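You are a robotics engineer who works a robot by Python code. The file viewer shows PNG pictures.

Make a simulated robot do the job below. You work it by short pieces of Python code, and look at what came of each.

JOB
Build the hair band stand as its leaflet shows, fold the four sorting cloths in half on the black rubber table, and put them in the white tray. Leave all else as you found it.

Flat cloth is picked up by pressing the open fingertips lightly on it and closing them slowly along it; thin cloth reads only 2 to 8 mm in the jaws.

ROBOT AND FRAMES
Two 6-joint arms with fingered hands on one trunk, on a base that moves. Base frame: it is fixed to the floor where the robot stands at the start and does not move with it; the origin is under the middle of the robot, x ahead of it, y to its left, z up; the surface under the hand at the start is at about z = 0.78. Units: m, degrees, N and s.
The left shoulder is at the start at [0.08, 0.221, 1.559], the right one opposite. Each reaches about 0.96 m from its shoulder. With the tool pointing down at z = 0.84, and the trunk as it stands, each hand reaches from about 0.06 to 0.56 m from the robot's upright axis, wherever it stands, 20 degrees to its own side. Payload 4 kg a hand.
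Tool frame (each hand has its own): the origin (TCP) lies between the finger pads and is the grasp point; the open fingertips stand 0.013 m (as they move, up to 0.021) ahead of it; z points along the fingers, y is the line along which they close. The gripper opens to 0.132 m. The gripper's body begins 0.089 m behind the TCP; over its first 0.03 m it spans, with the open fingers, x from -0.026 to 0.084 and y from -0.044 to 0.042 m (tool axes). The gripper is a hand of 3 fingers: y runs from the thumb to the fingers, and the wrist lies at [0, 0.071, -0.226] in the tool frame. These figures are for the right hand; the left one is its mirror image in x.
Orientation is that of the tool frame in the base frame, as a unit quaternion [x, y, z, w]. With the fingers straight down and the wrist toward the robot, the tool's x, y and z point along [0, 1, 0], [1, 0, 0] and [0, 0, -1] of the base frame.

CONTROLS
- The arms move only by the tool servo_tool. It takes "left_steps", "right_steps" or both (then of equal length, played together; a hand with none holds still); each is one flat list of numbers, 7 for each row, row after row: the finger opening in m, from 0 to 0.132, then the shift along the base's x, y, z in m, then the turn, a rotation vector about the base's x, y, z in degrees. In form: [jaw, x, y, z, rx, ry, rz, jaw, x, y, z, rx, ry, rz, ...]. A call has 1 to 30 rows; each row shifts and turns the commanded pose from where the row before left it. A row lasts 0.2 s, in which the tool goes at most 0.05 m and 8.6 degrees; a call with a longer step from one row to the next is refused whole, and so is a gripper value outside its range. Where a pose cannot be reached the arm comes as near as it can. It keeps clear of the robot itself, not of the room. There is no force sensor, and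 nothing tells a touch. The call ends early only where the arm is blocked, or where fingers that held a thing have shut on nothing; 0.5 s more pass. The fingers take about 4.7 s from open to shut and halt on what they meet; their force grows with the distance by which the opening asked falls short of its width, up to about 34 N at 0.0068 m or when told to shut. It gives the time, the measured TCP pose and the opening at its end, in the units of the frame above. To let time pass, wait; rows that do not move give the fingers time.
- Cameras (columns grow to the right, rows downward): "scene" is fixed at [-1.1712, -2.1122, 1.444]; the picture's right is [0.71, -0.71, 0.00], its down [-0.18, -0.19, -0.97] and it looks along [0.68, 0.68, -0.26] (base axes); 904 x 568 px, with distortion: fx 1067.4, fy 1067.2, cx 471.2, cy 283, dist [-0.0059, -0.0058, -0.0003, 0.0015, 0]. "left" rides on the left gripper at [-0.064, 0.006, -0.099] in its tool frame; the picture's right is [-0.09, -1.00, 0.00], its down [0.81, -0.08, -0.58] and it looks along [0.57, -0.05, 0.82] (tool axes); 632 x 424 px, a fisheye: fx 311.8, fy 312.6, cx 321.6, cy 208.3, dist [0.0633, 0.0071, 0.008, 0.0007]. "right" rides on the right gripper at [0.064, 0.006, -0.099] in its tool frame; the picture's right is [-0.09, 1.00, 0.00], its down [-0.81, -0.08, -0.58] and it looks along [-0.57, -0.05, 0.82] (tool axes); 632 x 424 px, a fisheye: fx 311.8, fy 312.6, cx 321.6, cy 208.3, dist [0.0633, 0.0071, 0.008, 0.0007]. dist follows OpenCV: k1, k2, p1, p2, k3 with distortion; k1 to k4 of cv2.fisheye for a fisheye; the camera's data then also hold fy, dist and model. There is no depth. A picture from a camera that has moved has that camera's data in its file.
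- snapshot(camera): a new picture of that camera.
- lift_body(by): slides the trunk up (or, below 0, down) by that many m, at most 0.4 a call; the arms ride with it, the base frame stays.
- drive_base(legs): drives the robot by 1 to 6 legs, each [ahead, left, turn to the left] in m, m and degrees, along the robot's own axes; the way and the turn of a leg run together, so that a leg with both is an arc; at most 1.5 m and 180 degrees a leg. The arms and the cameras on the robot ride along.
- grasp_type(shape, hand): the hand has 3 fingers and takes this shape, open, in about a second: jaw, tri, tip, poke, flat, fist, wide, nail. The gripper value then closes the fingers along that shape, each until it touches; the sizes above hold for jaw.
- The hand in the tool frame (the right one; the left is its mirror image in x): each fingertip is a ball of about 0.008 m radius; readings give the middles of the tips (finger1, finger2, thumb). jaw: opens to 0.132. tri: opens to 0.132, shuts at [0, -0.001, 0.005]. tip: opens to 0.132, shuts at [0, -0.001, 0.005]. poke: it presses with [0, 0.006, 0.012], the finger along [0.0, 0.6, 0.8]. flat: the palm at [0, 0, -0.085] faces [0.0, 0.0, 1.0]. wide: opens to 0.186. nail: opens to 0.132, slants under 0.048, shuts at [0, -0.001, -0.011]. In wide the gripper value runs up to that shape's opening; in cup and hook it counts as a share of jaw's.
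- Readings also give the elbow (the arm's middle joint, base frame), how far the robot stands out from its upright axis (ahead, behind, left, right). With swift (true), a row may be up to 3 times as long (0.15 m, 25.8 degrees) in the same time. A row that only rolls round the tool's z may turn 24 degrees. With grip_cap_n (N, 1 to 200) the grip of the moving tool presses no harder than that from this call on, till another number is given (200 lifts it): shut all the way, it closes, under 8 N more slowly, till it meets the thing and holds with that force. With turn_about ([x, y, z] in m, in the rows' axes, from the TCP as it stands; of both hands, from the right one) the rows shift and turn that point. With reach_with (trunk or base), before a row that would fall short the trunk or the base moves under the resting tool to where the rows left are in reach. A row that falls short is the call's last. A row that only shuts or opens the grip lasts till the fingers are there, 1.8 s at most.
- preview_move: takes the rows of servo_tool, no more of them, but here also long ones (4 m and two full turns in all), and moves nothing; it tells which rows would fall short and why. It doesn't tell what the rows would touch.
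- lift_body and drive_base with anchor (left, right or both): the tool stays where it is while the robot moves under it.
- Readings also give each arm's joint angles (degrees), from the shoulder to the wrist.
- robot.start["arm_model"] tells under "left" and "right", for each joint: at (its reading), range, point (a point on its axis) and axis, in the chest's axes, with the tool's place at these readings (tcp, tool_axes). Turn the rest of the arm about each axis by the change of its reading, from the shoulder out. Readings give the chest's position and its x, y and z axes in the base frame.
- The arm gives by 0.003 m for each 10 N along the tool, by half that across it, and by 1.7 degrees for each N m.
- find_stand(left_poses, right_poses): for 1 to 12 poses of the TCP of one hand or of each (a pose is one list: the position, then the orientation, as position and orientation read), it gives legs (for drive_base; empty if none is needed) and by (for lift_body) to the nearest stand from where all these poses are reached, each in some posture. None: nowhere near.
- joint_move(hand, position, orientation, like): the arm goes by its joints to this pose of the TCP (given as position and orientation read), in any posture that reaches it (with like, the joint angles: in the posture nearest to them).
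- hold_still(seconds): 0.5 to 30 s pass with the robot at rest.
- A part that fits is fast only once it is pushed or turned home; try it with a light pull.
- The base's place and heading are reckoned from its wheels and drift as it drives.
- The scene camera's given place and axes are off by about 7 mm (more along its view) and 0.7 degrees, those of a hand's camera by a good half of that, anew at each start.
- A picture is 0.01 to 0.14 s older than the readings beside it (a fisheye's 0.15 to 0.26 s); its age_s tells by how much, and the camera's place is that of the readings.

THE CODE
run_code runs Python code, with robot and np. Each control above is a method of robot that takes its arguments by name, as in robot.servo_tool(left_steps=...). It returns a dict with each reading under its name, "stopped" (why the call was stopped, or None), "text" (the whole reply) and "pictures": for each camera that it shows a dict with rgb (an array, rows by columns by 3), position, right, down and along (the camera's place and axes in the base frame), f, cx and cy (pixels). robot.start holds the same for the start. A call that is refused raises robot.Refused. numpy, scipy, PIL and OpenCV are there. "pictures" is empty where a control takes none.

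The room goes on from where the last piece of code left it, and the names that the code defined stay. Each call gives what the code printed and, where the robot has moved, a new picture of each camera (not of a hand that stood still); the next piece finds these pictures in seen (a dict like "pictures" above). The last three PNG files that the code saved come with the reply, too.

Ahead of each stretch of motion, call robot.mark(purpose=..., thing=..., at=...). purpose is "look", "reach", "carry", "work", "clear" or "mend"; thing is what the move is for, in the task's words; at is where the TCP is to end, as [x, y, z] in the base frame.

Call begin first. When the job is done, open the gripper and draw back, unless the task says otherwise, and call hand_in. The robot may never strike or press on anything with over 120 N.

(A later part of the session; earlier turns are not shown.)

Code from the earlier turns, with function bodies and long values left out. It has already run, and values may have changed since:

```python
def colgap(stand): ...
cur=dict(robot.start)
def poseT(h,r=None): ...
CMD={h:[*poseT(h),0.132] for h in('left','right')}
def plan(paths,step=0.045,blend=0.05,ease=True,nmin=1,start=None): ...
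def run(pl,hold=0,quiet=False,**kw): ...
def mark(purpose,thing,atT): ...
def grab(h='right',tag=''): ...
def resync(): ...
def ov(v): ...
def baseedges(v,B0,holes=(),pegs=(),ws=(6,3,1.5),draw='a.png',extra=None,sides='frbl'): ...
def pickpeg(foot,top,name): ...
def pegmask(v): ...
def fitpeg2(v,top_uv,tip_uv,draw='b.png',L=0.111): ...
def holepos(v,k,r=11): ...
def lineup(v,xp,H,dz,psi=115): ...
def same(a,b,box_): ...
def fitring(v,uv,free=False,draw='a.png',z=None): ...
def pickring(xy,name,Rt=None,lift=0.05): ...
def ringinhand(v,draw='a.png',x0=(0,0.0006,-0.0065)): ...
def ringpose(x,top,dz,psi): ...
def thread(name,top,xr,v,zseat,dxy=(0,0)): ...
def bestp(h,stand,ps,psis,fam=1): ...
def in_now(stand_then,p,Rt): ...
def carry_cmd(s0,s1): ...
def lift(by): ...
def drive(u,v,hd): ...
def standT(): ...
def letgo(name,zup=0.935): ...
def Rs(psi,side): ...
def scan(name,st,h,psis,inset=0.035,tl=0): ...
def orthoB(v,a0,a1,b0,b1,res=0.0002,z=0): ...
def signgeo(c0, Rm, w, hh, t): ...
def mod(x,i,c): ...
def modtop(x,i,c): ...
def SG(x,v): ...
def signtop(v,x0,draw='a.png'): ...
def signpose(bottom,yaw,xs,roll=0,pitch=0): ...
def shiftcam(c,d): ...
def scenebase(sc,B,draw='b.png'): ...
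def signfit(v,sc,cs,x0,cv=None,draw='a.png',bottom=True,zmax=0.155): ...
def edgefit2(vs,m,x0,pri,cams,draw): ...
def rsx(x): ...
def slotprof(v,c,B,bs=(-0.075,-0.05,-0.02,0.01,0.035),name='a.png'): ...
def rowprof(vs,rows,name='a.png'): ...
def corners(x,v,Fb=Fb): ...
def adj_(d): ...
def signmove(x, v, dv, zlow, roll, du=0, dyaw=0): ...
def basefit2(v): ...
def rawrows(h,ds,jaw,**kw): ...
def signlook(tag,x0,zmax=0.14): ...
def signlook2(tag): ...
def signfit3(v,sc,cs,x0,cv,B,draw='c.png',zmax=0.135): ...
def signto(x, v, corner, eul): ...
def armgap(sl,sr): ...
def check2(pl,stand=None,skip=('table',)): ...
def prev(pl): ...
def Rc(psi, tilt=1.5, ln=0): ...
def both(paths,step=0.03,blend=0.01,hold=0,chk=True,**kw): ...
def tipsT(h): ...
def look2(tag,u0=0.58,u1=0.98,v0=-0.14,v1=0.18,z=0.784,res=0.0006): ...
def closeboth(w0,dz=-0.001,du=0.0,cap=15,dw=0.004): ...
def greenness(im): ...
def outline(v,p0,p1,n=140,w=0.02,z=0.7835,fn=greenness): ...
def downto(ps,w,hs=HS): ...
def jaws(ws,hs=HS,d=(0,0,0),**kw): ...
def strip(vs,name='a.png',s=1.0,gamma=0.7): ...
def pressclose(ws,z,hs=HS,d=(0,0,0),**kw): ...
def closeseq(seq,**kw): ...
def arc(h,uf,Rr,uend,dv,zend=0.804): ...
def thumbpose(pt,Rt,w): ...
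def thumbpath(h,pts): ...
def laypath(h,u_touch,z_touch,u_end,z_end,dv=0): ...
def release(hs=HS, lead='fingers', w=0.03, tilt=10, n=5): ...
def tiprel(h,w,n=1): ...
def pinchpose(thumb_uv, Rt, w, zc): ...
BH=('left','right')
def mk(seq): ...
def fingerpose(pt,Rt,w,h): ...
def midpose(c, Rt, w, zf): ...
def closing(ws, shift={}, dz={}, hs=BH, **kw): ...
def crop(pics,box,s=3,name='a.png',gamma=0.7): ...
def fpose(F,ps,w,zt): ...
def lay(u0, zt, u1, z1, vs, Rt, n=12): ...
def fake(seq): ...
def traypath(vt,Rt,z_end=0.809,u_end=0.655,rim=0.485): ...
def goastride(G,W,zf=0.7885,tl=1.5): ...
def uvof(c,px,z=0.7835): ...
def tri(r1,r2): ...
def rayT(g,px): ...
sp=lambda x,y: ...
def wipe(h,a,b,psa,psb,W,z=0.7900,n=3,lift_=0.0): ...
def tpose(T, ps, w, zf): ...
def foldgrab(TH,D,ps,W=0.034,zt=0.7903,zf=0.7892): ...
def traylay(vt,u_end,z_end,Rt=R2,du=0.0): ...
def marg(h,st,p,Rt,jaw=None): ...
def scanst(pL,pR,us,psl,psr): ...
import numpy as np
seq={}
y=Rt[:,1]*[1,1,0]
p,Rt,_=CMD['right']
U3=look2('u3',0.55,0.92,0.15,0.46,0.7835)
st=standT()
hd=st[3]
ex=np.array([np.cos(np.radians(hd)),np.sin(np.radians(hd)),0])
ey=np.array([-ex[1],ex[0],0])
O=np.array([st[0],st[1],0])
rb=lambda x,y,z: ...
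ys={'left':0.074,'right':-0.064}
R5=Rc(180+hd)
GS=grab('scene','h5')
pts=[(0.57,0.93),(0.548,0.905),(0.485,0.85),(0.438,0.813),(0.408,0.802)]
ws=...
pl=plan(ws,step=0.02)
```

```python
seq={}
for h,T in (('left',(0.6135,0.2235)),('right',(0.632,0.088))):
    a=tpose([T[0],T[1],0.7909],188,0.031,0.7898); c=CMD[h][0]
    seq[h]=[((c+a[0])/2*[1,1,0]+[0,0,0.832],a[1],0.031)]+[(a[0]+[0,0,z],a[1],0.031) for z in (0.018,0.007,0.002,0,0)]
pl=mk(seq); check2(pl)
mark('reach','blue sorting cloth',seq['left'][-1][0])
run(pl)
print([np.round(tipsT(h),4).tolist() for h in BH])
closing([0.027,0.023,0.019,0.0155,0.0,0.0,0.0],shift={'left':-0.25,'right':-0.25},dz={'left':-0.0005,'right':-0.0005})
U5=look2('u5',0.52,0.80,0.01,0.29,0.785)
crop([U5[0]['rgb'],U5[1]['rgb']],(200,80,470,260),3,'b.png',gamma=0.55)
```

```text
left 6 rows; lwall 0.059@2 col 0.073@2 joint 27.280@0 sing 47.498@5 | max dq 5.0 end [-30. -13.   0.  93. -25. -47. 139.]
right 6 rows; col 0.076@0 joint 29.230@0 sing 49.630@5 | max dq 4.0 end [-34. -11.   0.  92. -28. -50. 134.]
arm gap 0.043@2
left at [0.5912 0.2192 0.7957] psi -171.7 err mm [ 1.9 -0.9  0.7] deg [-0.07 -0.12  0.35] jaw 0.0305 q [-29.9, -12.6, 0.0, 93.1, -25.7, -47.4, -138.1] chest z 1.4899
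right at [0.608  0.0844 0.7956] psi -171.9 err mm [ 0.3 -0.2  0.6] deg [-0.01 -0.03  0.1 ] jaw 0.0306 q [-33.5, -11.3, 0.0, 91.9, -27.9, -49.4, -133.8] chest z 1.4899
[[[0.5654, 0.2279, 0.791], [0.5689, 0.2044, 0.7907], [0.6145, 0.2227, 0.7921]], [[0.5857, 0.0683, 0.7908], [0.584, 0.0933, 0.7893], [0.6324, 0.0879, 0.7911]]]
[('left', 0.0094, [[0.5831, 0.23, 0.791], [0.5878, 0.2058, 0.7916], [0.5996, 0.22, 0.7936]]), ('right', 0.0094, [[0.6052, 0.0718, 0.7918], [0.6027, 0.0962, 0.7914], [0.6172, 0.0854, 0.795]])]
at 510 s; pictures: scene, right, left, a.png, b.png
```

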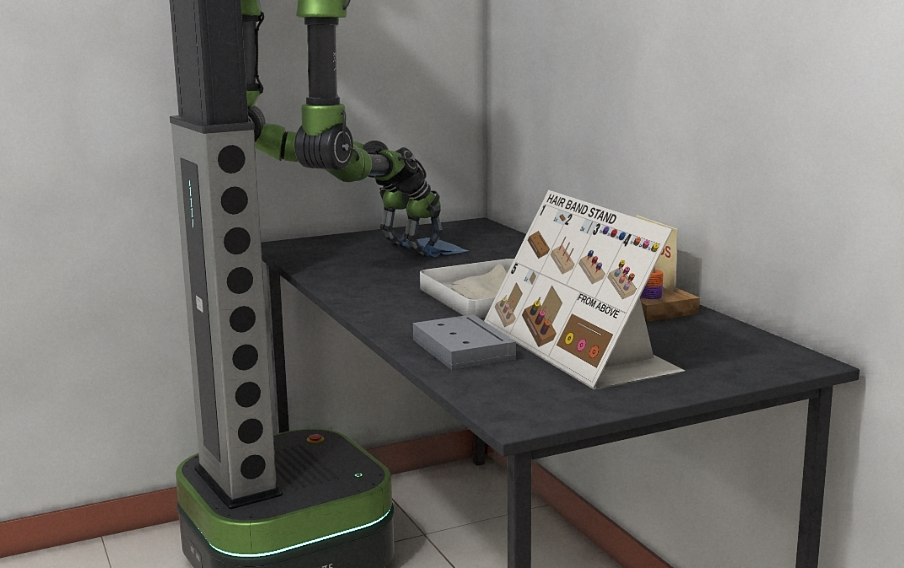

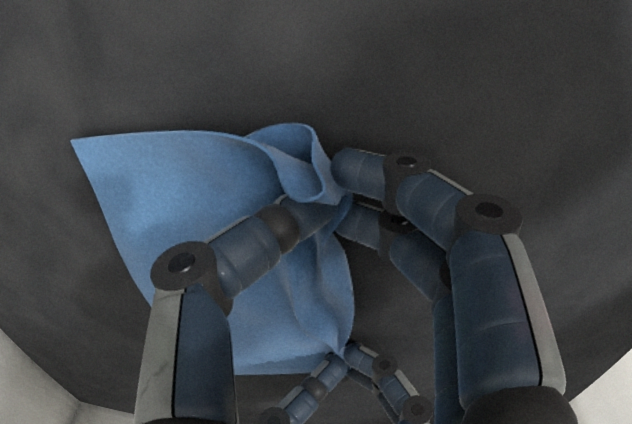

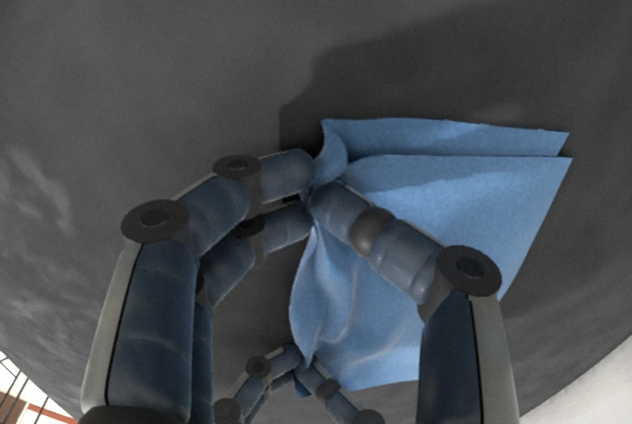

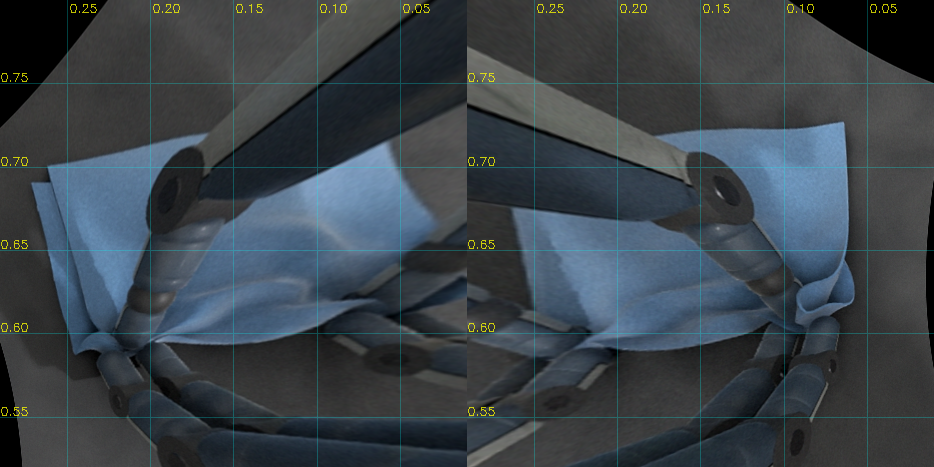

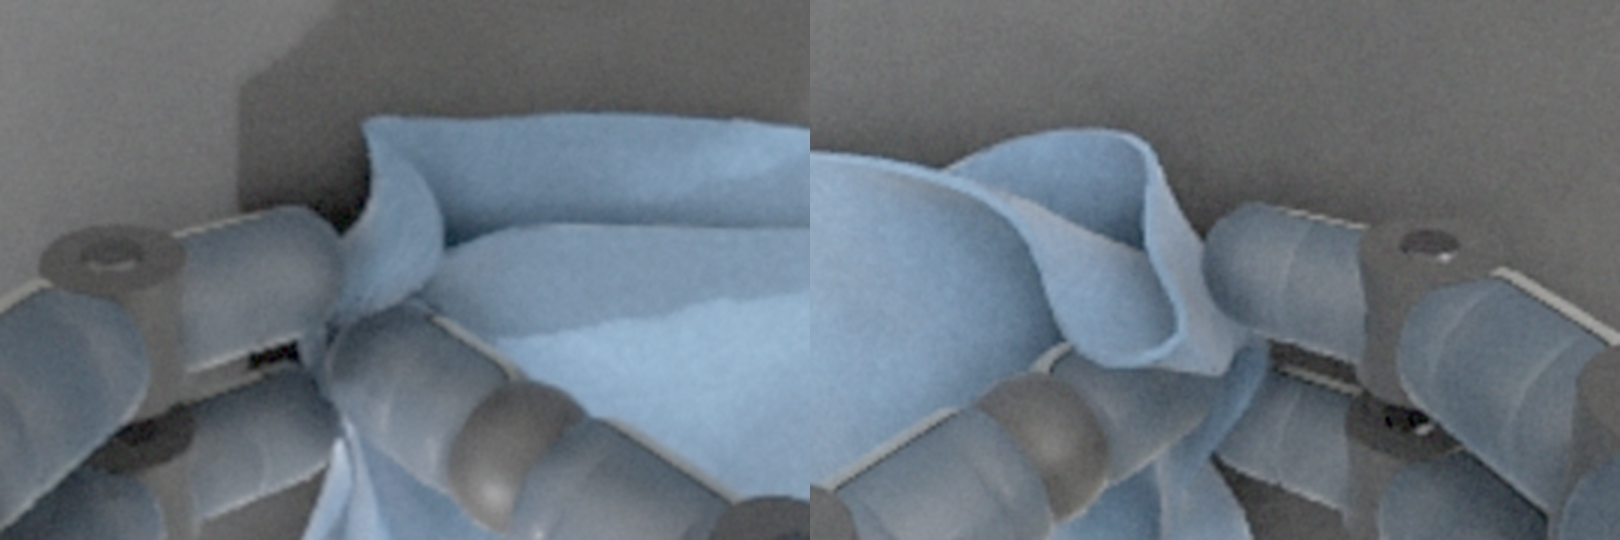

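```python
ys={'left':0.074,'right':-0.0615}
mark('carry','blue sorting cloth',rb(0.365,ys['left'],0.975))
pl=plan({h:[(CMD[h][0]+ex*0.002+[0,0,0.03],CMD[h][1],0.0),(rb(0.40,ys[h]+0.002,0.90),R5,0.0),(rb(0.362,ys[h],0.975),R5,0.0)] for h in BH},step=0.022)
check2(pl); prev(pl)
run(pl,hold=1)
GS=grab('scene','h6')
crop([GS['rgb']],(360,150,460,260),7,'a.png',gamma=0.8)
```

```text
left 11 rows; lwall 0.047@11 col 0.073@4 joint 19.999@11 sing 47.293@0 | max dq 4.0 end [-34. -17.   0. 127. -21. -78. 148.]
right 11 rows; col 0.076@6 joint 21.006@11 sing 49.359@0 | max dq 4.0 end [-36. -16.   0. 126. -22. -79. 146.]
arm gap 0.042@11
left at [0.556  0.2091 0.9731] psi -171.6 err mm [ 0.8 -0.8 -1.9] deg [0.09 0.07 0.15] jaw 0.006 q [-34.3, -16.7, 0.0, 126.7, -21.1, -77.6, -147.2] chest z 1.4897
right at [0.5749 0.075  0.9741] psi -171.9 err mm [ 0.5 -0.8 -0.9] deg [-0.23 -0.01 -0.1 ] jaw 0.0068 q [-36.3, -15.7, 0.0, 126.0, -22.3, -78.7, -145.4] chest z 1.4897
at 512 s; pictures: scene, right, left, a.png
```

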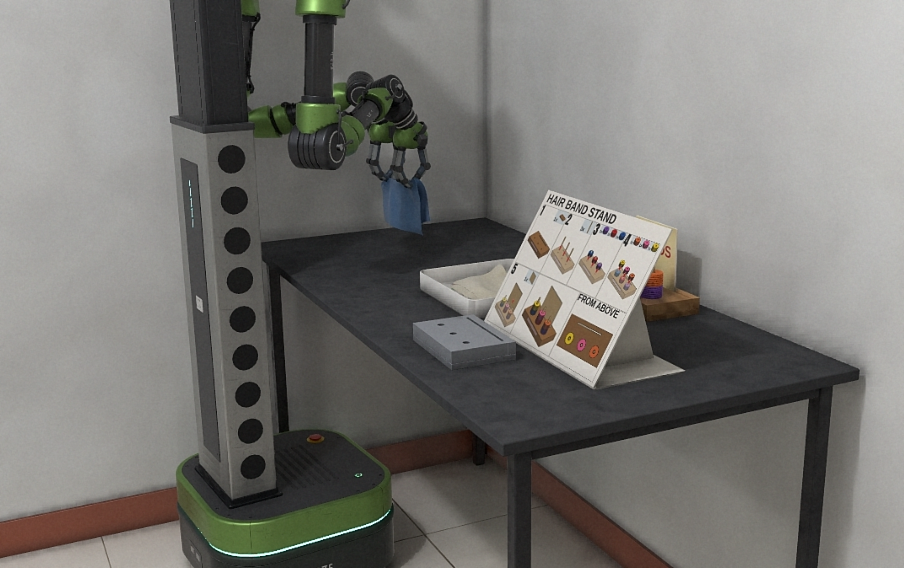

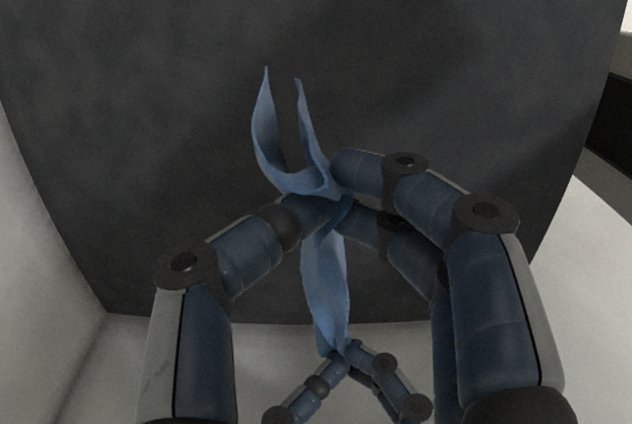

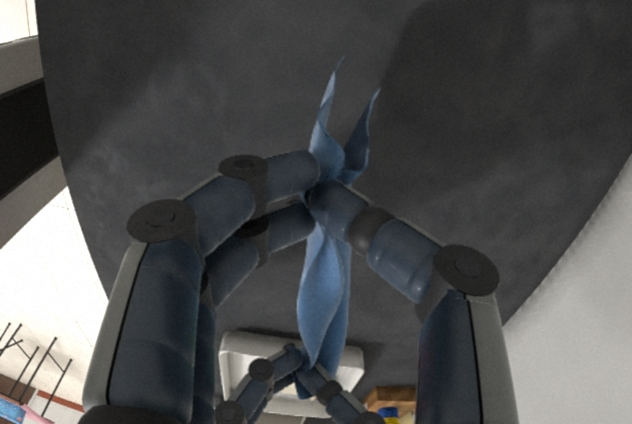

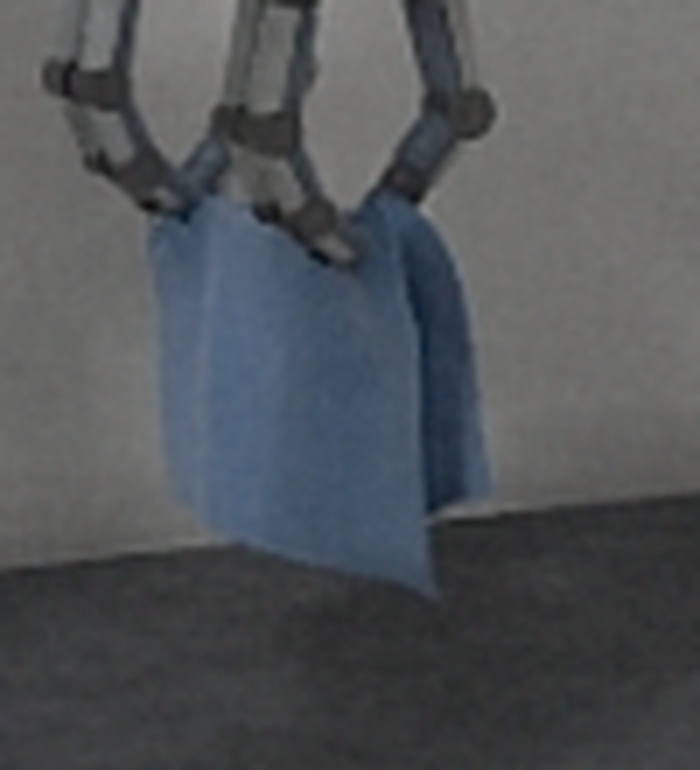

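```python
GL=grab('left','h6'); GR=grab('right','h6')
sp=lambda x,y:(360+x/7-0.5,150+y/7-0.5)
nr=tri(rayT(GS,sp(438,600)),rayT(GR,(297,78))); fr=tri(rayT(GS,sp(491,497)),rayT(GR,(266,67)))
nl=tri(rayT(GS,sp(175,505)),rayT(GL,(342,57)))
print('near right',nr,'far right',fr,'near left',nl)
pr_=poseT('right')[0]; pl_=poseT('left')[0]
print(np.linalg.norm(nr[0]-pr_),np.linalg.norm(fr[0]-pr_),np.linalg.norm(nl[0]-pl_), pr_,pl_)
crop([GR['rgb'],GL['rgb']],(230,40,420,400),3,'b.png',gamma=0.55)
```

```text
near right (array([0.6036, 0.051 , 0.841 ]), 0.022) far right (array([0.6204, 0.0377, 0.8787]), 0.0203) near left (array([0.5725, 0.239 , 0.8415]), 0.0279)
0.13824945800917018 0.11206678791458717 0.1359738473542907 [0.5749 0.075  0.9741] [0.556  0.2091 0.9731]
at 514 s; pictures: b.png
```

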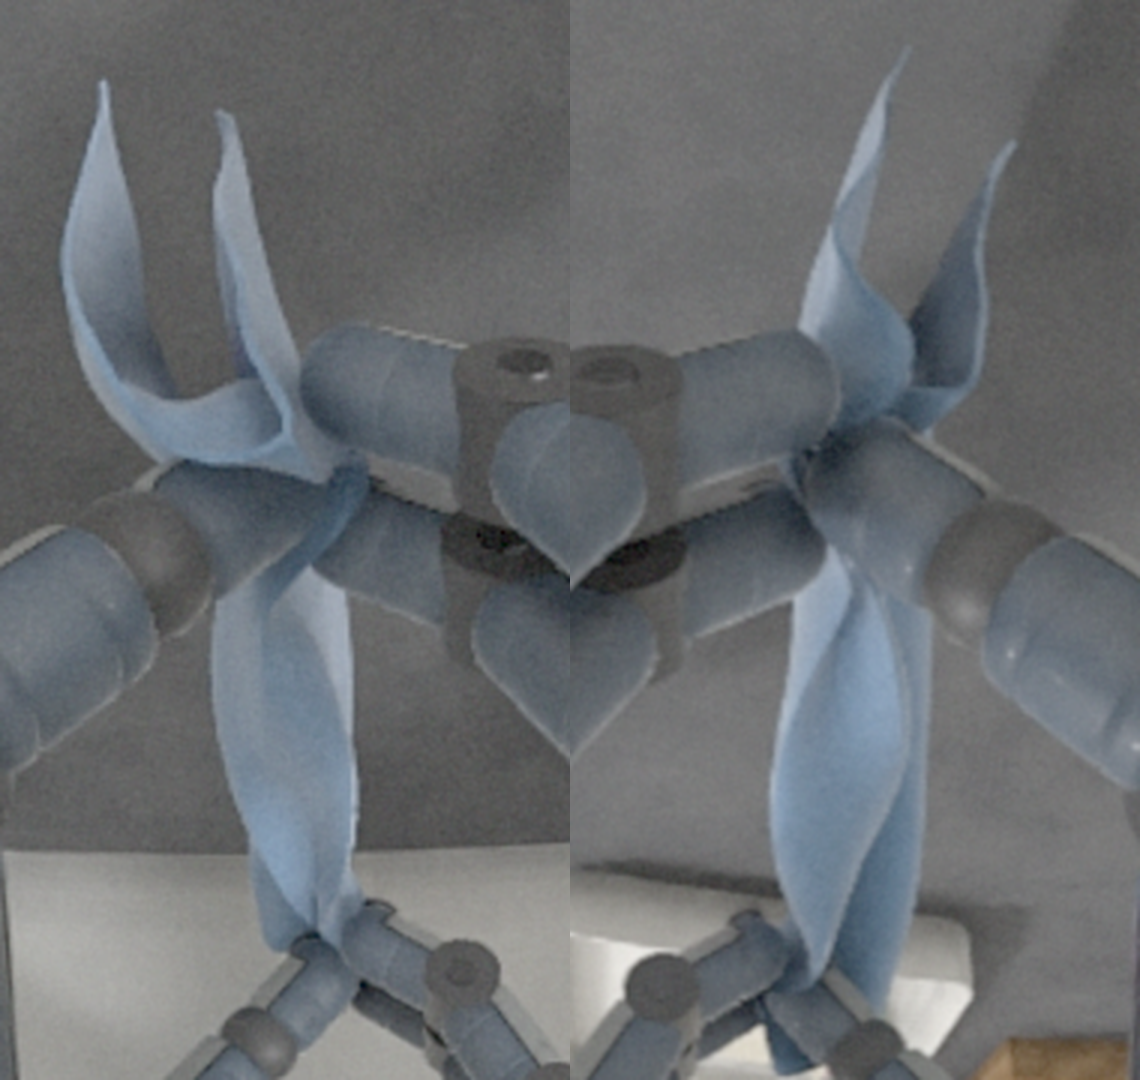

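```python
print(colgap((0.18,-0.31,1.49,1.5)))
mark('carry','blue sorting cloth',[0.545,-0.235,0.975])
drive(0.18,-0.318,1.5); resync()
print(standT(),[np.round(CMD[h][0],4) for h in BH],[CMD[h][2] for h in BH])
B0=look2('t10',0.44,0.86,-0.56,-0.14,0.825)
```

```text
0.13289295832337553
drive None [ 0.183  -0.3106  1.4897  2.    ]
right at [ 0.5482 -0.36    0.974 ] psi -178.0 err mm [ 0.4 -1.3 -1. ] deg [-0.24  0.1  -0.02] jaw 0.0068 q [-36.3, -15.6, 0.0, 126.0, -22.3, -78.8, -145.4] chest z 1.4897
left at [ 0.5439 -0.2249  0.9729] psi -177.8 err mm [ 0.8 -1.6 -2.1] deg [0.02 0.06 0.23] jaw 0.006 q [-34.3, -16.6, 0.0, 126.6, -21.1, -77.6, -147.2] chest z 1.4897
(0.1829595598594166, -0.31060073449676545, 1.4897, 2.0) [array([ 0.5439, -0.2249,  0.9729]), array([ 0.5482, -0.36  ,  0.974 ])] [np.float64(0.0), np.float64(0.0)]
at 517 s; pictures: scene, right, left, a.png
```

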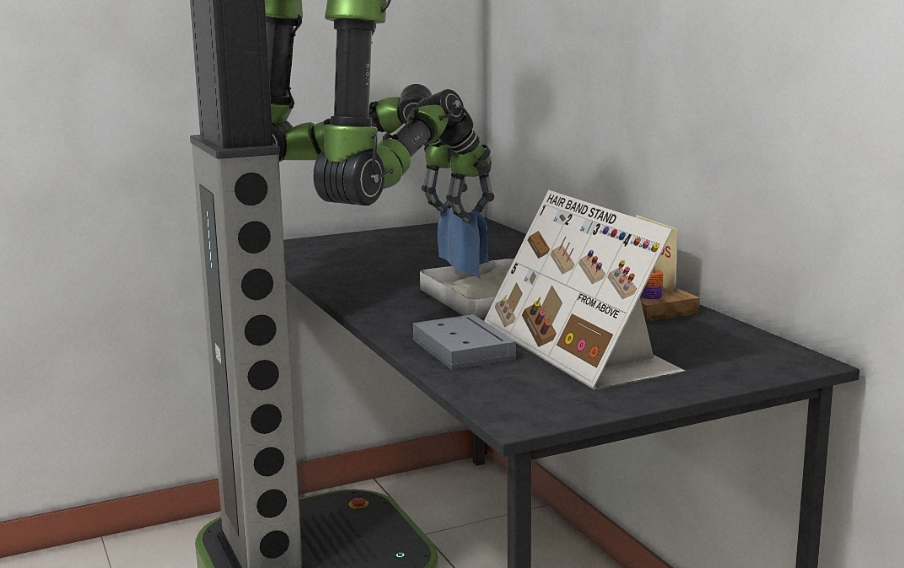

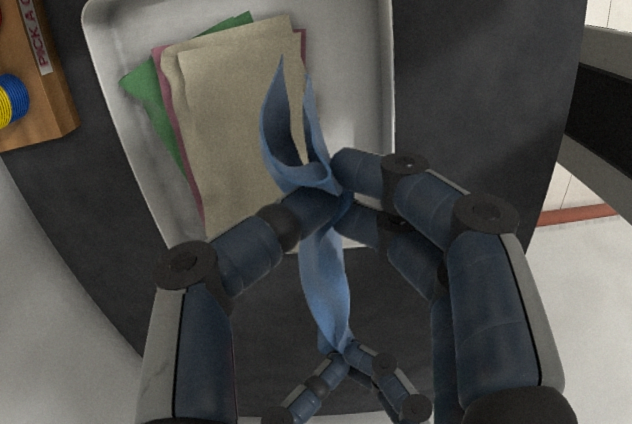

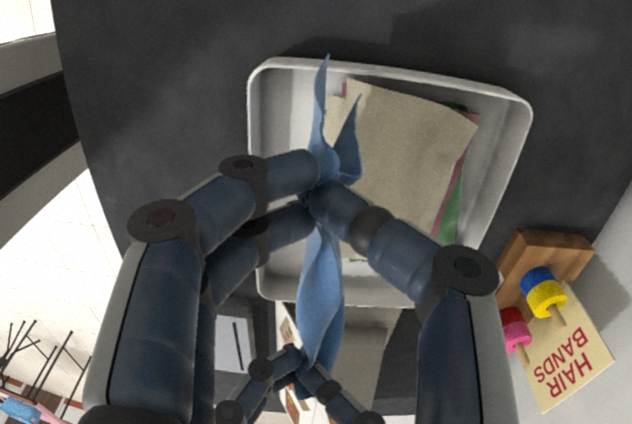

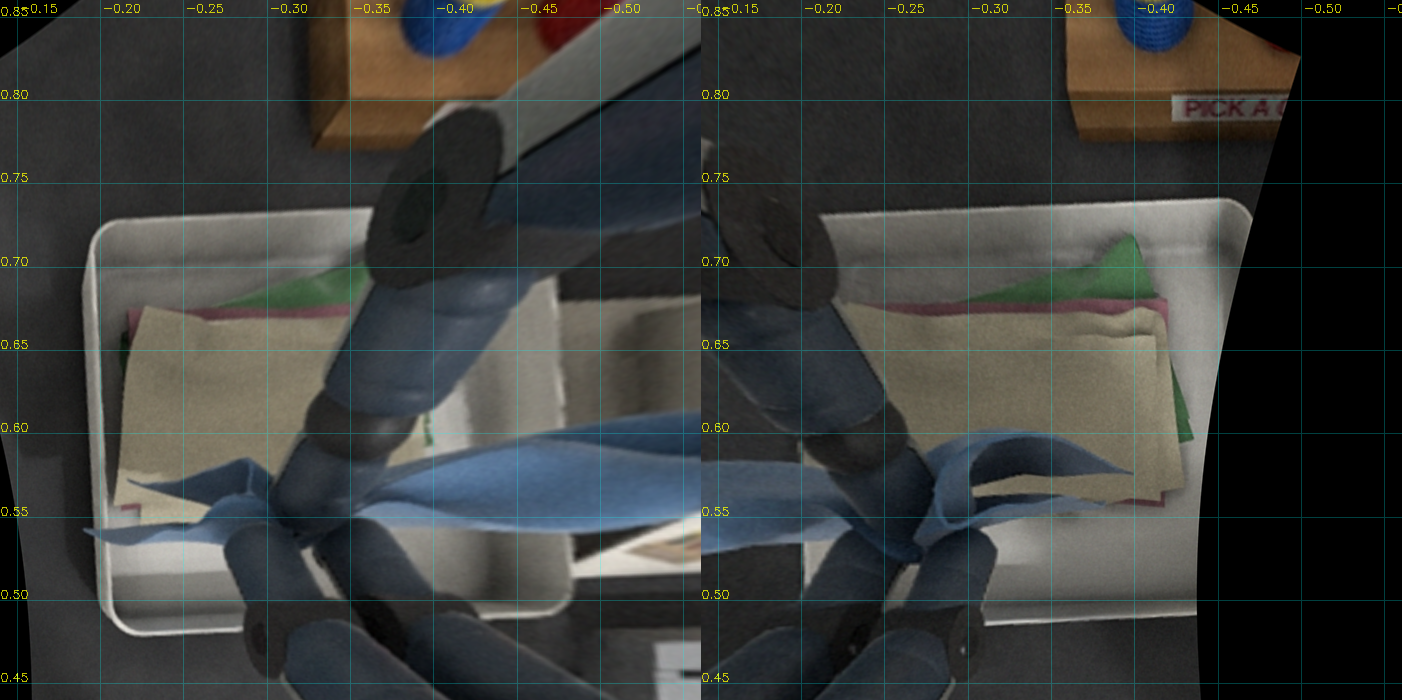

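```python
R6=Rc(182.2)
def tp(h,u,z,dv=0.0):
    return np.array([u+(0.005 if h=='right' else 0),(-0.257 if h=='left' else -0.392)+(u-0.565)*0.04+dv,z])
pts=[(0.62,0.98,0.008),(0.70,0.975,0),(0.716,0.955,0),(0.70,0.932,0),(0.675,0.91,0),(0.62,0.865,0),(0.582,0.836,0),(0.562,0.826,0)]
pl=plan({h:[(tp(h,*p),R6,0.0) for p in pts] for h in BH},step=0.019); check2(pl); prev(pl)
mark('carry','blue sorting cloth',tp('left',0.562,0.826))
run(pl,hold=2)
B1=look2('t11',0.46,0.76,-0.5,-0.18,0.805)
```

```text
left 21 rows; tray -0.015@21 col 0.076@2 joint 17.869@9 sing 57.129@21 | max dq 4.0 end [-38. -12.   0.  98. -27. -57. 133.]
right 21 rows; leaflet 0.035@18 tray -0.015@21 col 0.070@19 joint 10.827@9 sing 52.429@21 | max dq 4.0 end [-28. -17.   0. 102. -21. -52. 144.]
arm gap 0.040@0
left at [ 0.5618 -0.2595  0.8265] psi -177.8 err mm [-0.2 -2.4  0.5] deg [0.08 0.15 0.03] jaw 0.0043 q [-37.7, -12.1, 0.0, 98.3, -27.1, -57.1, -133.3] chest z 1.4897
right at [ 0.5666 -0.3937  0.8255] psi -178.0 err mm [-0.4 -1.6 -0.5] deg [ 0.24  0.18 -0.23] jaw 0.0068 q [-28.2, -16.6, 0.0, 101.9, -21.7, -52.3, -143.3] chest z 1.4897
at 523 s; pictures: scene, right, left, a.png
```

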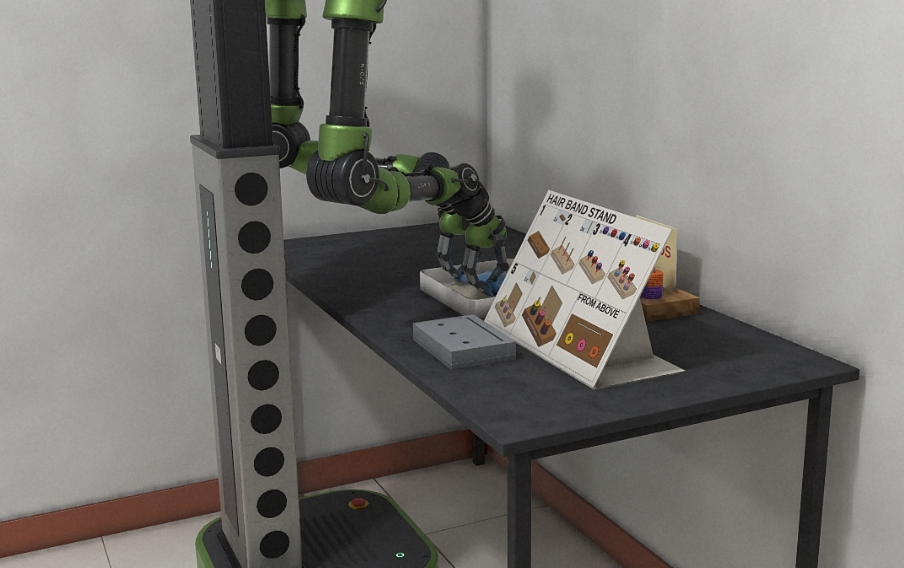

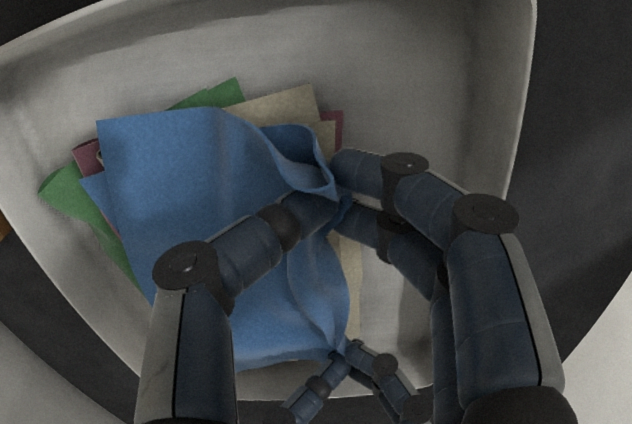

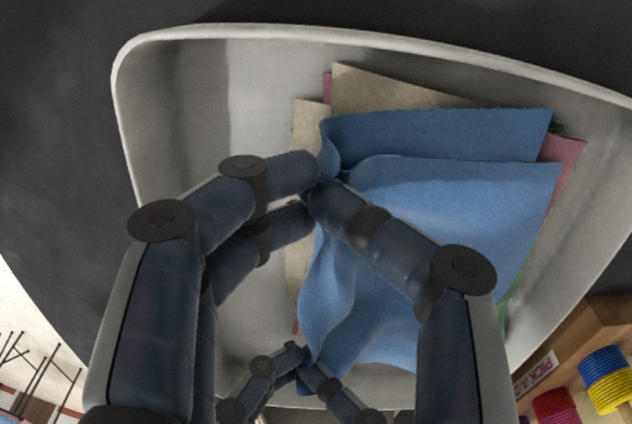

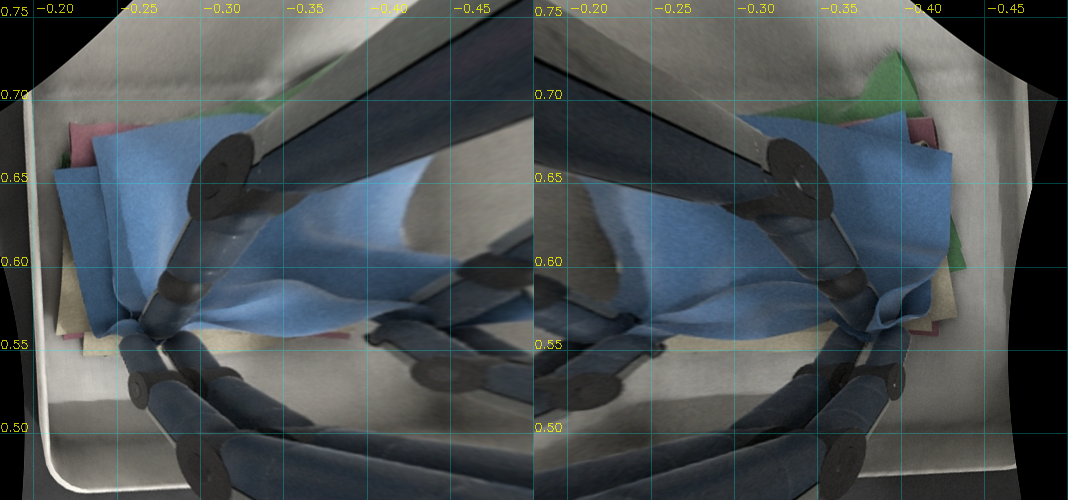

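```python
pl=plan({h:[(tp(h,*p),R6,0.0) for p in [(0.575,0.85,0),(0.63,0.92,0),(0.68,0.975,0.004)]] for h in BH},step=0.022); check2(pl); prev(pl)
mark('mend','blue sorting cloth',[0.68,0.04,0.975])
run(pl)
drive(0.183,-0.04,2); resync()
st=standT(); print(st,[np.round(CMD[h][0],4) for h in BH],[CMD[h][2] for h in BH])
hd=st[3]; ex=np.array([np.cos(np.radians(hd)),np.sin(np.radians(hd)),0]); ey=np.array([-ex[1],ex[0],0]); O=np.array([st[0],st[1],0])
ys={'left':0.062,'right':-0.073}; R5=Rc(180+hd)
print([np.round([(CMD[h][0]-O)@ex,(CMD[h][0]-O)@ey],4) for h in BH])
pts=[(0.55,0.965),(0.565,0.945),(0.552,0.925),(0.528,0.903),(0.465,0.85),(0.42,0.813),(0.395,0.802)]
pl=plan({h:[(rb(x,ys[h],z),R5,0.0) for x,z in pts] for h in BH},step=0.02); check2(pl); prev(pl)
```

```text
left 11 rows; tray -0.015@0 col 0.079@2 joint 17.288@11 sing 56.859@0 | max dq 3.0 end [-26.   3.   0. 107. -16. -76. 155.]
right 11 rows; leaflet 0.038@5 tray -0.015@0 col 0.070@2 joint 11.754@11 sing 52.679@0 | max dq 2.0 end [-21.   1.   0. 110. -13. -75. 160.]
arm gap 0.041@11
left at [ 0.6804 -0.2506  0.9755] psi -177.8 err mm [ 0.4 -2.2  0.5] deg [0.08 0.15 0.03] jaw 0.0043 q [-26.7, 3.6, 0.0, 107.2, -16.8, -76.0, -154.4] chest z 1.4897
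right at [ 0.6842 -0.3845  0.9748] psi -178.0 err mm [-0.8 -1.1 -0.2] deg [ 0.24  0.18 -0.23] jaw 0.0068 q [-20.4, 0.7, 0.0, 110.5, -12.9, -74.9, -160.1] chest z 1.4897
drive None [ 0.1845 -0.0575  1.4897  2.5   ]
right at [ 0.6853 -0.1244  0.9743] psi -177.7 err mm [-0.9 -1.6 -0.7] deg [ 0.4   0.21 -0.39] jaw 0.0068 q [-20.4, 0.7, 0.0, 110.4, -12.9, -74.8, -160.1] chest z 1.4897
left at [0.6806 0.0092 0.9756] psi -177.5 err mm [ 0.6 -3.   0.6] deg [ 0.18  0.09 -0.22] jaw 0.0043 q [-26.7, 3.6, 0.0, 107.2, -16.8, -76.0, -154.4] chest z 1.4897
(0.1845421095830334, -0.05745666909876233, 1.4897, 2.5) [array([0.6806, 0.0092, 0.9756]), array([ 0.6853, -0.1244,  0.9743])] [np.float64(0.0), np.float64(0.0)]
[array([0.4985, 0.0449]), array([ 0.4974, -0.0887])]
left 16 rows; col 0.077@16 joint 14.089@4 sing 51.220@16 | max dq 4.0 end [-32. -12.   0.  93. -25. -51. 137.]
right 16 rows; tray 0.072@16 col 0.075@16 joint 11.990@0 sing 50.369@16 | max dq 4.0 end [-31. -12.   0.  94. -24. -50. 139.]
arm gap 0.040@0
at 528 s; pictures: scene, right, left
```

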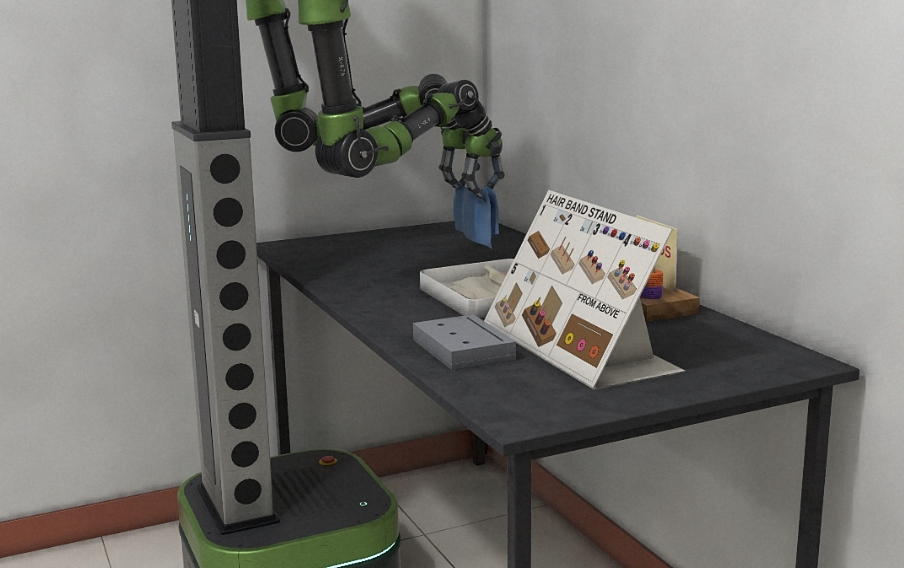

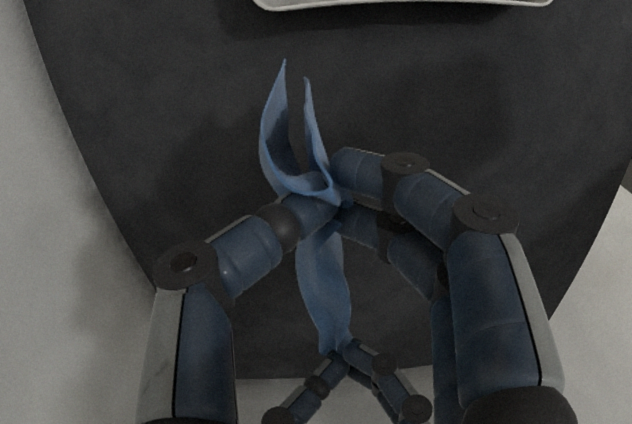

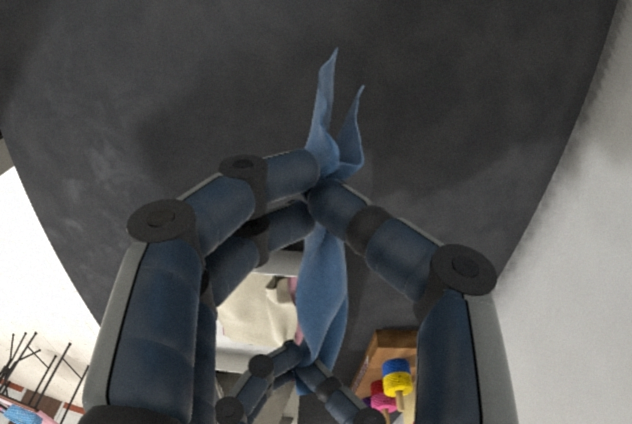

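```python
mark('mend','blue sorting cloth',rb(0.395,ys['left'],0.802))
run(pl,hold=1)
run(release(lead='fingers',w=0.028,tilt=8))
ws={h:[(CMD[h][0]-ex*0.008+[0,0,0.015],CMD[h][1],0.028),(CMD[h][0]-ex*0.004+[0,0,0.04],Rc(180+hd,4),0.028),(rb(0.43,ys[h],0.865),R5,0.028)] for h in BH}
pl=plan(ws,step=0.022); check2(pl)
run(pl,hold=2)
U6=look2('u6',0.50,0.78,-0.20,0.10,0.785)
```

```text
left at [0.5761 0.0254 0.8016] psi -177.5 err mm [-0.3  3.7 -0.4] deg [-0.11 -0.13 -0.02] jaw 0.0043 q [-32.5, -11.5, 0.0, 93.5, -25.6, -50.8, -136.5] chest z 1.4897
right at [ 0.5818 -0.111   0.802 ] psi -177.7 err mm [-0.5  2.1 -0. ] deg [-0.02 -0.2  -0.18] jaw 0.0068 q [-30.4, -12.6, 0.0, 94.5, -24.5, -49.9, -138.9] chest z 1.4897
left at [0.5619 0.0243 0.8059] psi -177.5 err mm [-0.4  3.2  0.4] deg [-0.19 -0.19  0.02] jaw 0.0283 q [-30.8, -9.7, 0.0, 93.7, -17.8, -58.2, -143.1] chest z 1.4897
right at [ 0.5678 -0.1122  0.8058] psi -177.7 err mm [-0.5  1.5  0.3] deg [-0.36 -0.22 -0.13] jaw 0.0265 q [-28.7, -10.7, 0.0, 94.6, -17.3, -57.7, -145.3] chest z 1.4897
left 6 rows; col 0.077@3 joint 26.907@6 sing 58.793@0 | max dq 4.0 end [-30.  -8.   0. 101. -21. -60. 145.]
right 6 rows; tray 0.075@0 col 0.073@3 joint 23.466@6 sing 57.719@0 | max dq 4.0 end [-27.  -9.   0. 102. -19. -59. 149.]
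arm gap 0.041@6
left at [0.6114 0.0261 0.8648] psi -177.5 err mm [-0.   2.8 -0.2] deg [-0.17  0.19 -0.02] jaw 0.0283 q [-29.3, -8.3, 0.0, 101.2, -20.4, -59.9, -145.6] chest z 1.4897
right at [ 0.6168 -0.1099  0.8656] psi -177.7 err mm [-0.6  1.7  0.6] deg [ 0.02  0.06 -0.18] jaw 0.0265 q [-27.1, -9.4, 0.0, 102.4, -19.4, -59.2, -147.9] chest z 1.4897
at 536 s; pictures: scene, right, left, a.png
```

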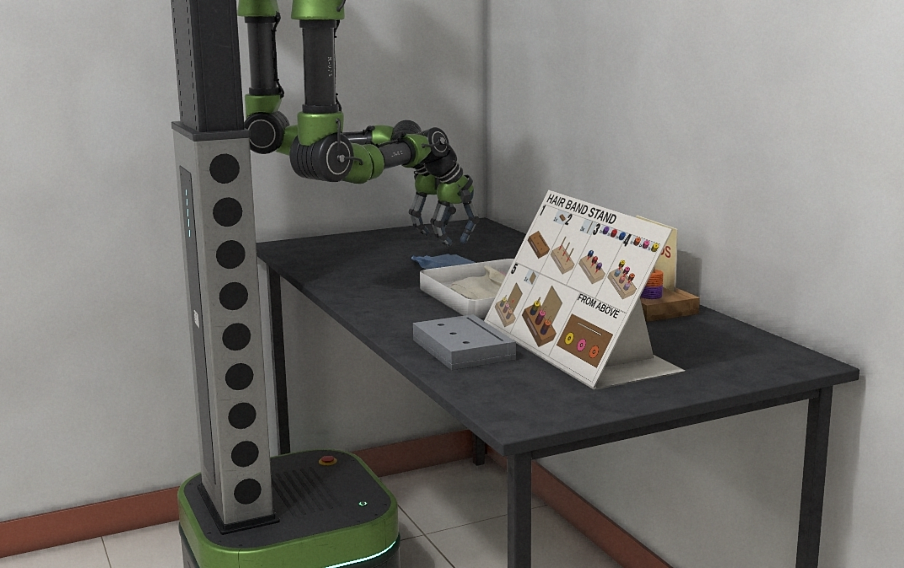

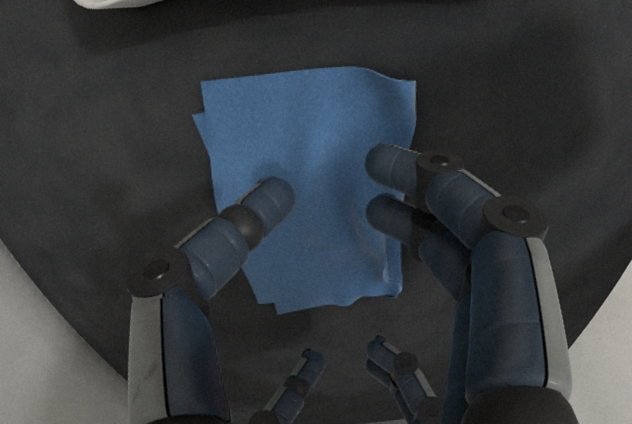

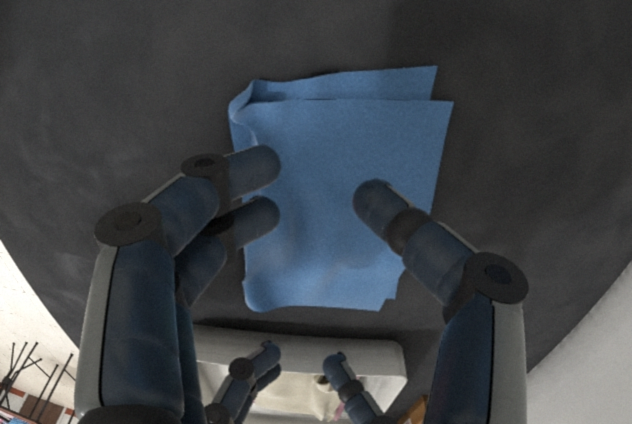

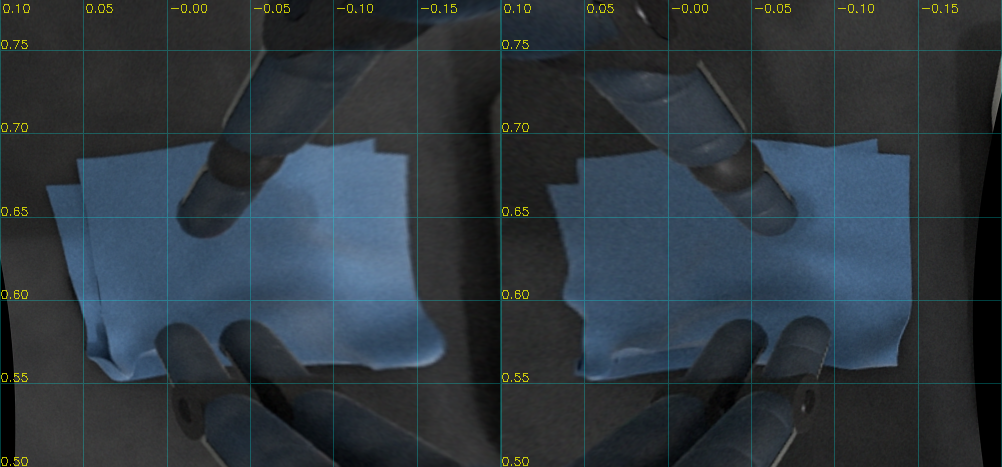

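```python
W=0.031
wl=wipe('left',(0.662,0.016),(0.680,0.035),180.5,187,W,z=0.7902,n=4)
wr=wipe('right',(0.666,-0.113),(0.699,-0.094),180.5,187,W,z=0.7902,n=4)
seq={}
for h,ws,tg in (('left',wl,np.array([0.575,0.03,0.85])),('right',wr,np.array([0.595,-0.105,0.85]))):
    p=ws[-1][0]
    ws+=[(p*0.72+tg*0.28+[0,0,0.012],Rc(187,-1),W),(p*0.42+tg*0.58+[0,0,0.008],Rc(187,1.5),W),(p*0.15+tg*0.85+[0,0,0.003],Rc(187,1.5),W),(tg,Rc(187),W),(tg,Rc(187),W),(tg,Rc(187),W)]
    seq[h]=ws
pl=mk(seq); check2(pl); prev(pl)
mark('mend','blue sorting cloth',wl[9][0])
run(pl)
U7=look2('u7',0.50,0.78,-0.20,0.10,0.785)
```

```text
left 18 rows; col 0.076@16 joint 26.907@0 sing 40.843@5 | max dq 11.0 end [-33. -13.   0. 103. -25. -60. 136.]
right 18 rows; tray 0.067@5 col 0.074@16 joint 17.405@13 sing 37.455@9 | max dq 10.0 end [-29. -12.   0. 102. -18. -56. 150.]
arm gap 0.035@2
left at [0.575  0.033  0.8496] psi -172.9 err mm [ 0.   3.  -0.4] deg [-0.2  -0.16  0.14] jaw 0.0312 q [-32.2, -13.2, 0.0, 103.1, -25.6, -59.8, -136.0] chest z 1.4897
right at [ 0.5946 -0.1034  0.8505] psi -173.1 err mm [-0.4  1.6  0.5] deg [-0.21 -0.16 -0.12] jaw 0.029 q [-29.5, -12.1, 0.0, 102.3, -18.8, -55.8, -149.2] chest z 1.4897
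at 540 s; pictures: scene, right, left, a.png
```

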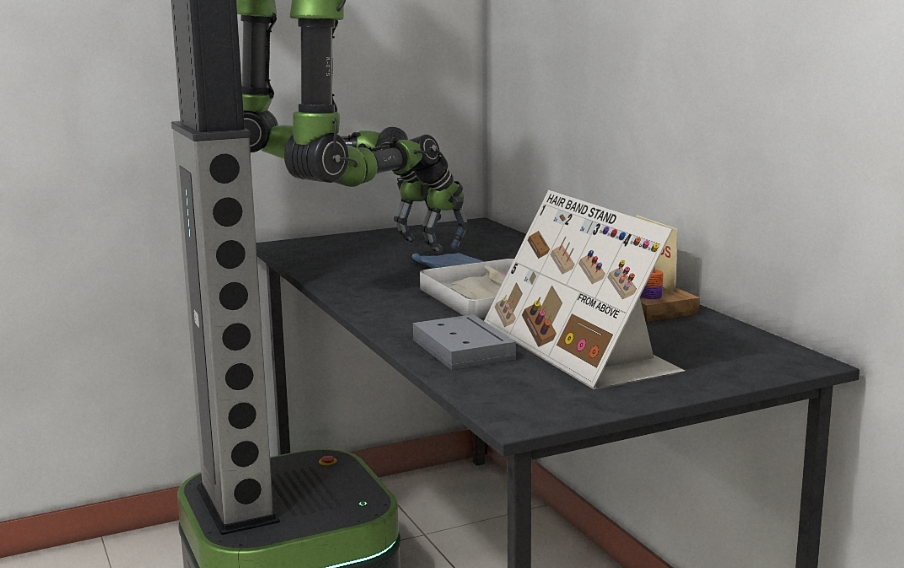

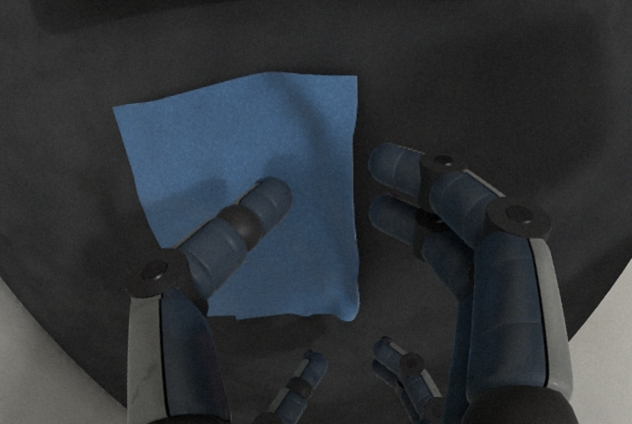

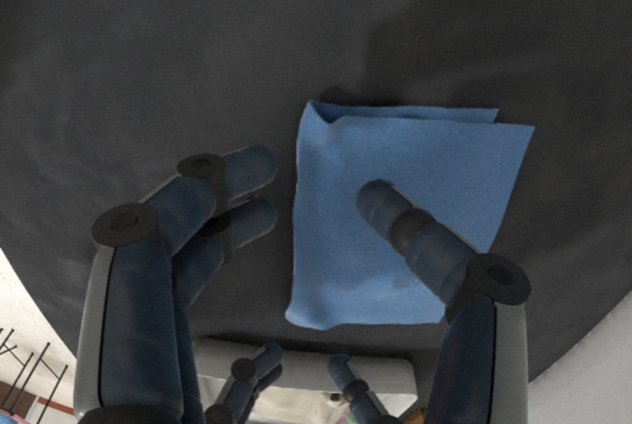

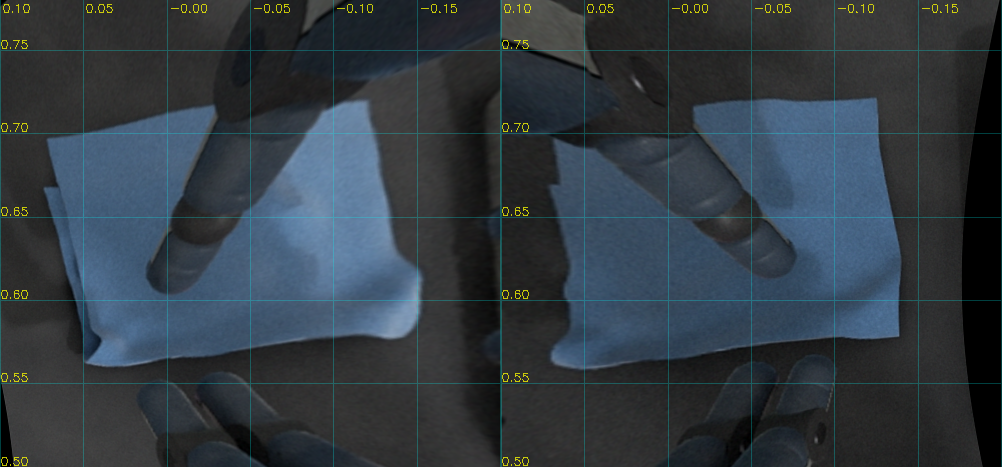

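```python
seq={}; WW={'left':0.038,'right':0.028}
for h,T in (('left',(0.606,0.0255)),('right',(0.608,-0.109))):
    a=tpose([T[0],T[1],0.7903],187,WW[h],0.7892); c=CMD[h][0]
    seq[h]=[((c+a[0])/2*[1,1,0]+[0,0,0.835],a[1],WW[h])]+[(a[0]+[0,0,z],a[1],WW[h]) for z in (0.026,0.016,0.007,0.002,0,0)]
pl=mk(seq); check2(pl)
mark('reach','blue sorting cloth',seq['left'][-1][0])
run(pl)
print([np.round(tipsT(h),4).tolist() for h in BH])
seq={}
for h,ws in (('left',[0.034,0.030,0.026,0.022,0.018,0.0145,0,0,0]),('right',[0.028,0.028,0.028,0.024,0.020,0.016,0,0,0])):
    p,Rt,w0=CMD[h]; y=Rt[:,1]*[1,1,0]
    seq[h]=[(p-y*0.25*(w0-w)/2+[0,0,-0.0005*min(1,i/6)],Rt,w) for i,w in enumerate(ws)]
run(mk(seq))
U8=look2('u8',0.50,0.78,-0.20,0.10,0.785)
crop([U8[0]['rgb'],U8[1]['rgb']],(200,80,470,260),3,'b.png',gamma=0.55)
```

```text
left 7 rows; col 0.076@0 joint 36.129@0 sing 52.087@6 | max dq 3.0 end [-34. -11.   0.  91. -30. -52. 128.]
right 7 rows; tray 0.066@6 col 0.073@2 joint 22.048@0 sing 45.439@6 | max dq 4.0 end [-29. -13.   0.  93. -22. -45. 145.]
arm gap 0.040@2
left at [0.5782 0.0245 0.7954] psi -172.9 err mm [-0.   2.4  0.9] deg [-0.11 -0.39  0.13] jaw 0.0383 q [-33.9, -11.1, 0.0, 91.7, -30.7, -51.5, -128.2] chest z 1.4898
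right at [ 0.5847 -0.1097  0.7952] psi -173.1 err mm [-0.5  2.1  0.9] deg [-0.09 -0.04 -0.12] jaw 0.0298 q [-29.9, -12.8, 0.0, 93.2, -22.9, -45.6, -143.6] chest z 1.4898
[[[0.5499, 0.0329, 0.7906], [0.5534, 0.0084, 0.7907], [0.6063, 0.0284, 0.7914]], [[0.5641, -0.1243, 0.7897], [0.5616, -0.1006, 0.7904], [0.608, -0.1074, 0.7912]]]
left at [0.5825 0.0254 0.7938] psi -172.9 err mm [-0.5  2.8 -0.2] deg [-0.15 -0.23  0.13] jaw 0.0089 q [-33.3, -10.5, 0.0, 90.9, -30.3, -51.1, -128.9] chest z 1.4897
right at [ 0.5876 -0.1093  0.7948] psi -173.1 err mm [-1.1  2.1  1. ] deg [-0.18  0.02 -0.12] jaw 0.0108 q [-29.6, -12.3, 0.0, 92.7, -22.7, -45.6, -144.0] chest z 1.4897
at 544 s; pictures: scene, right, left, a.png, b.png
```

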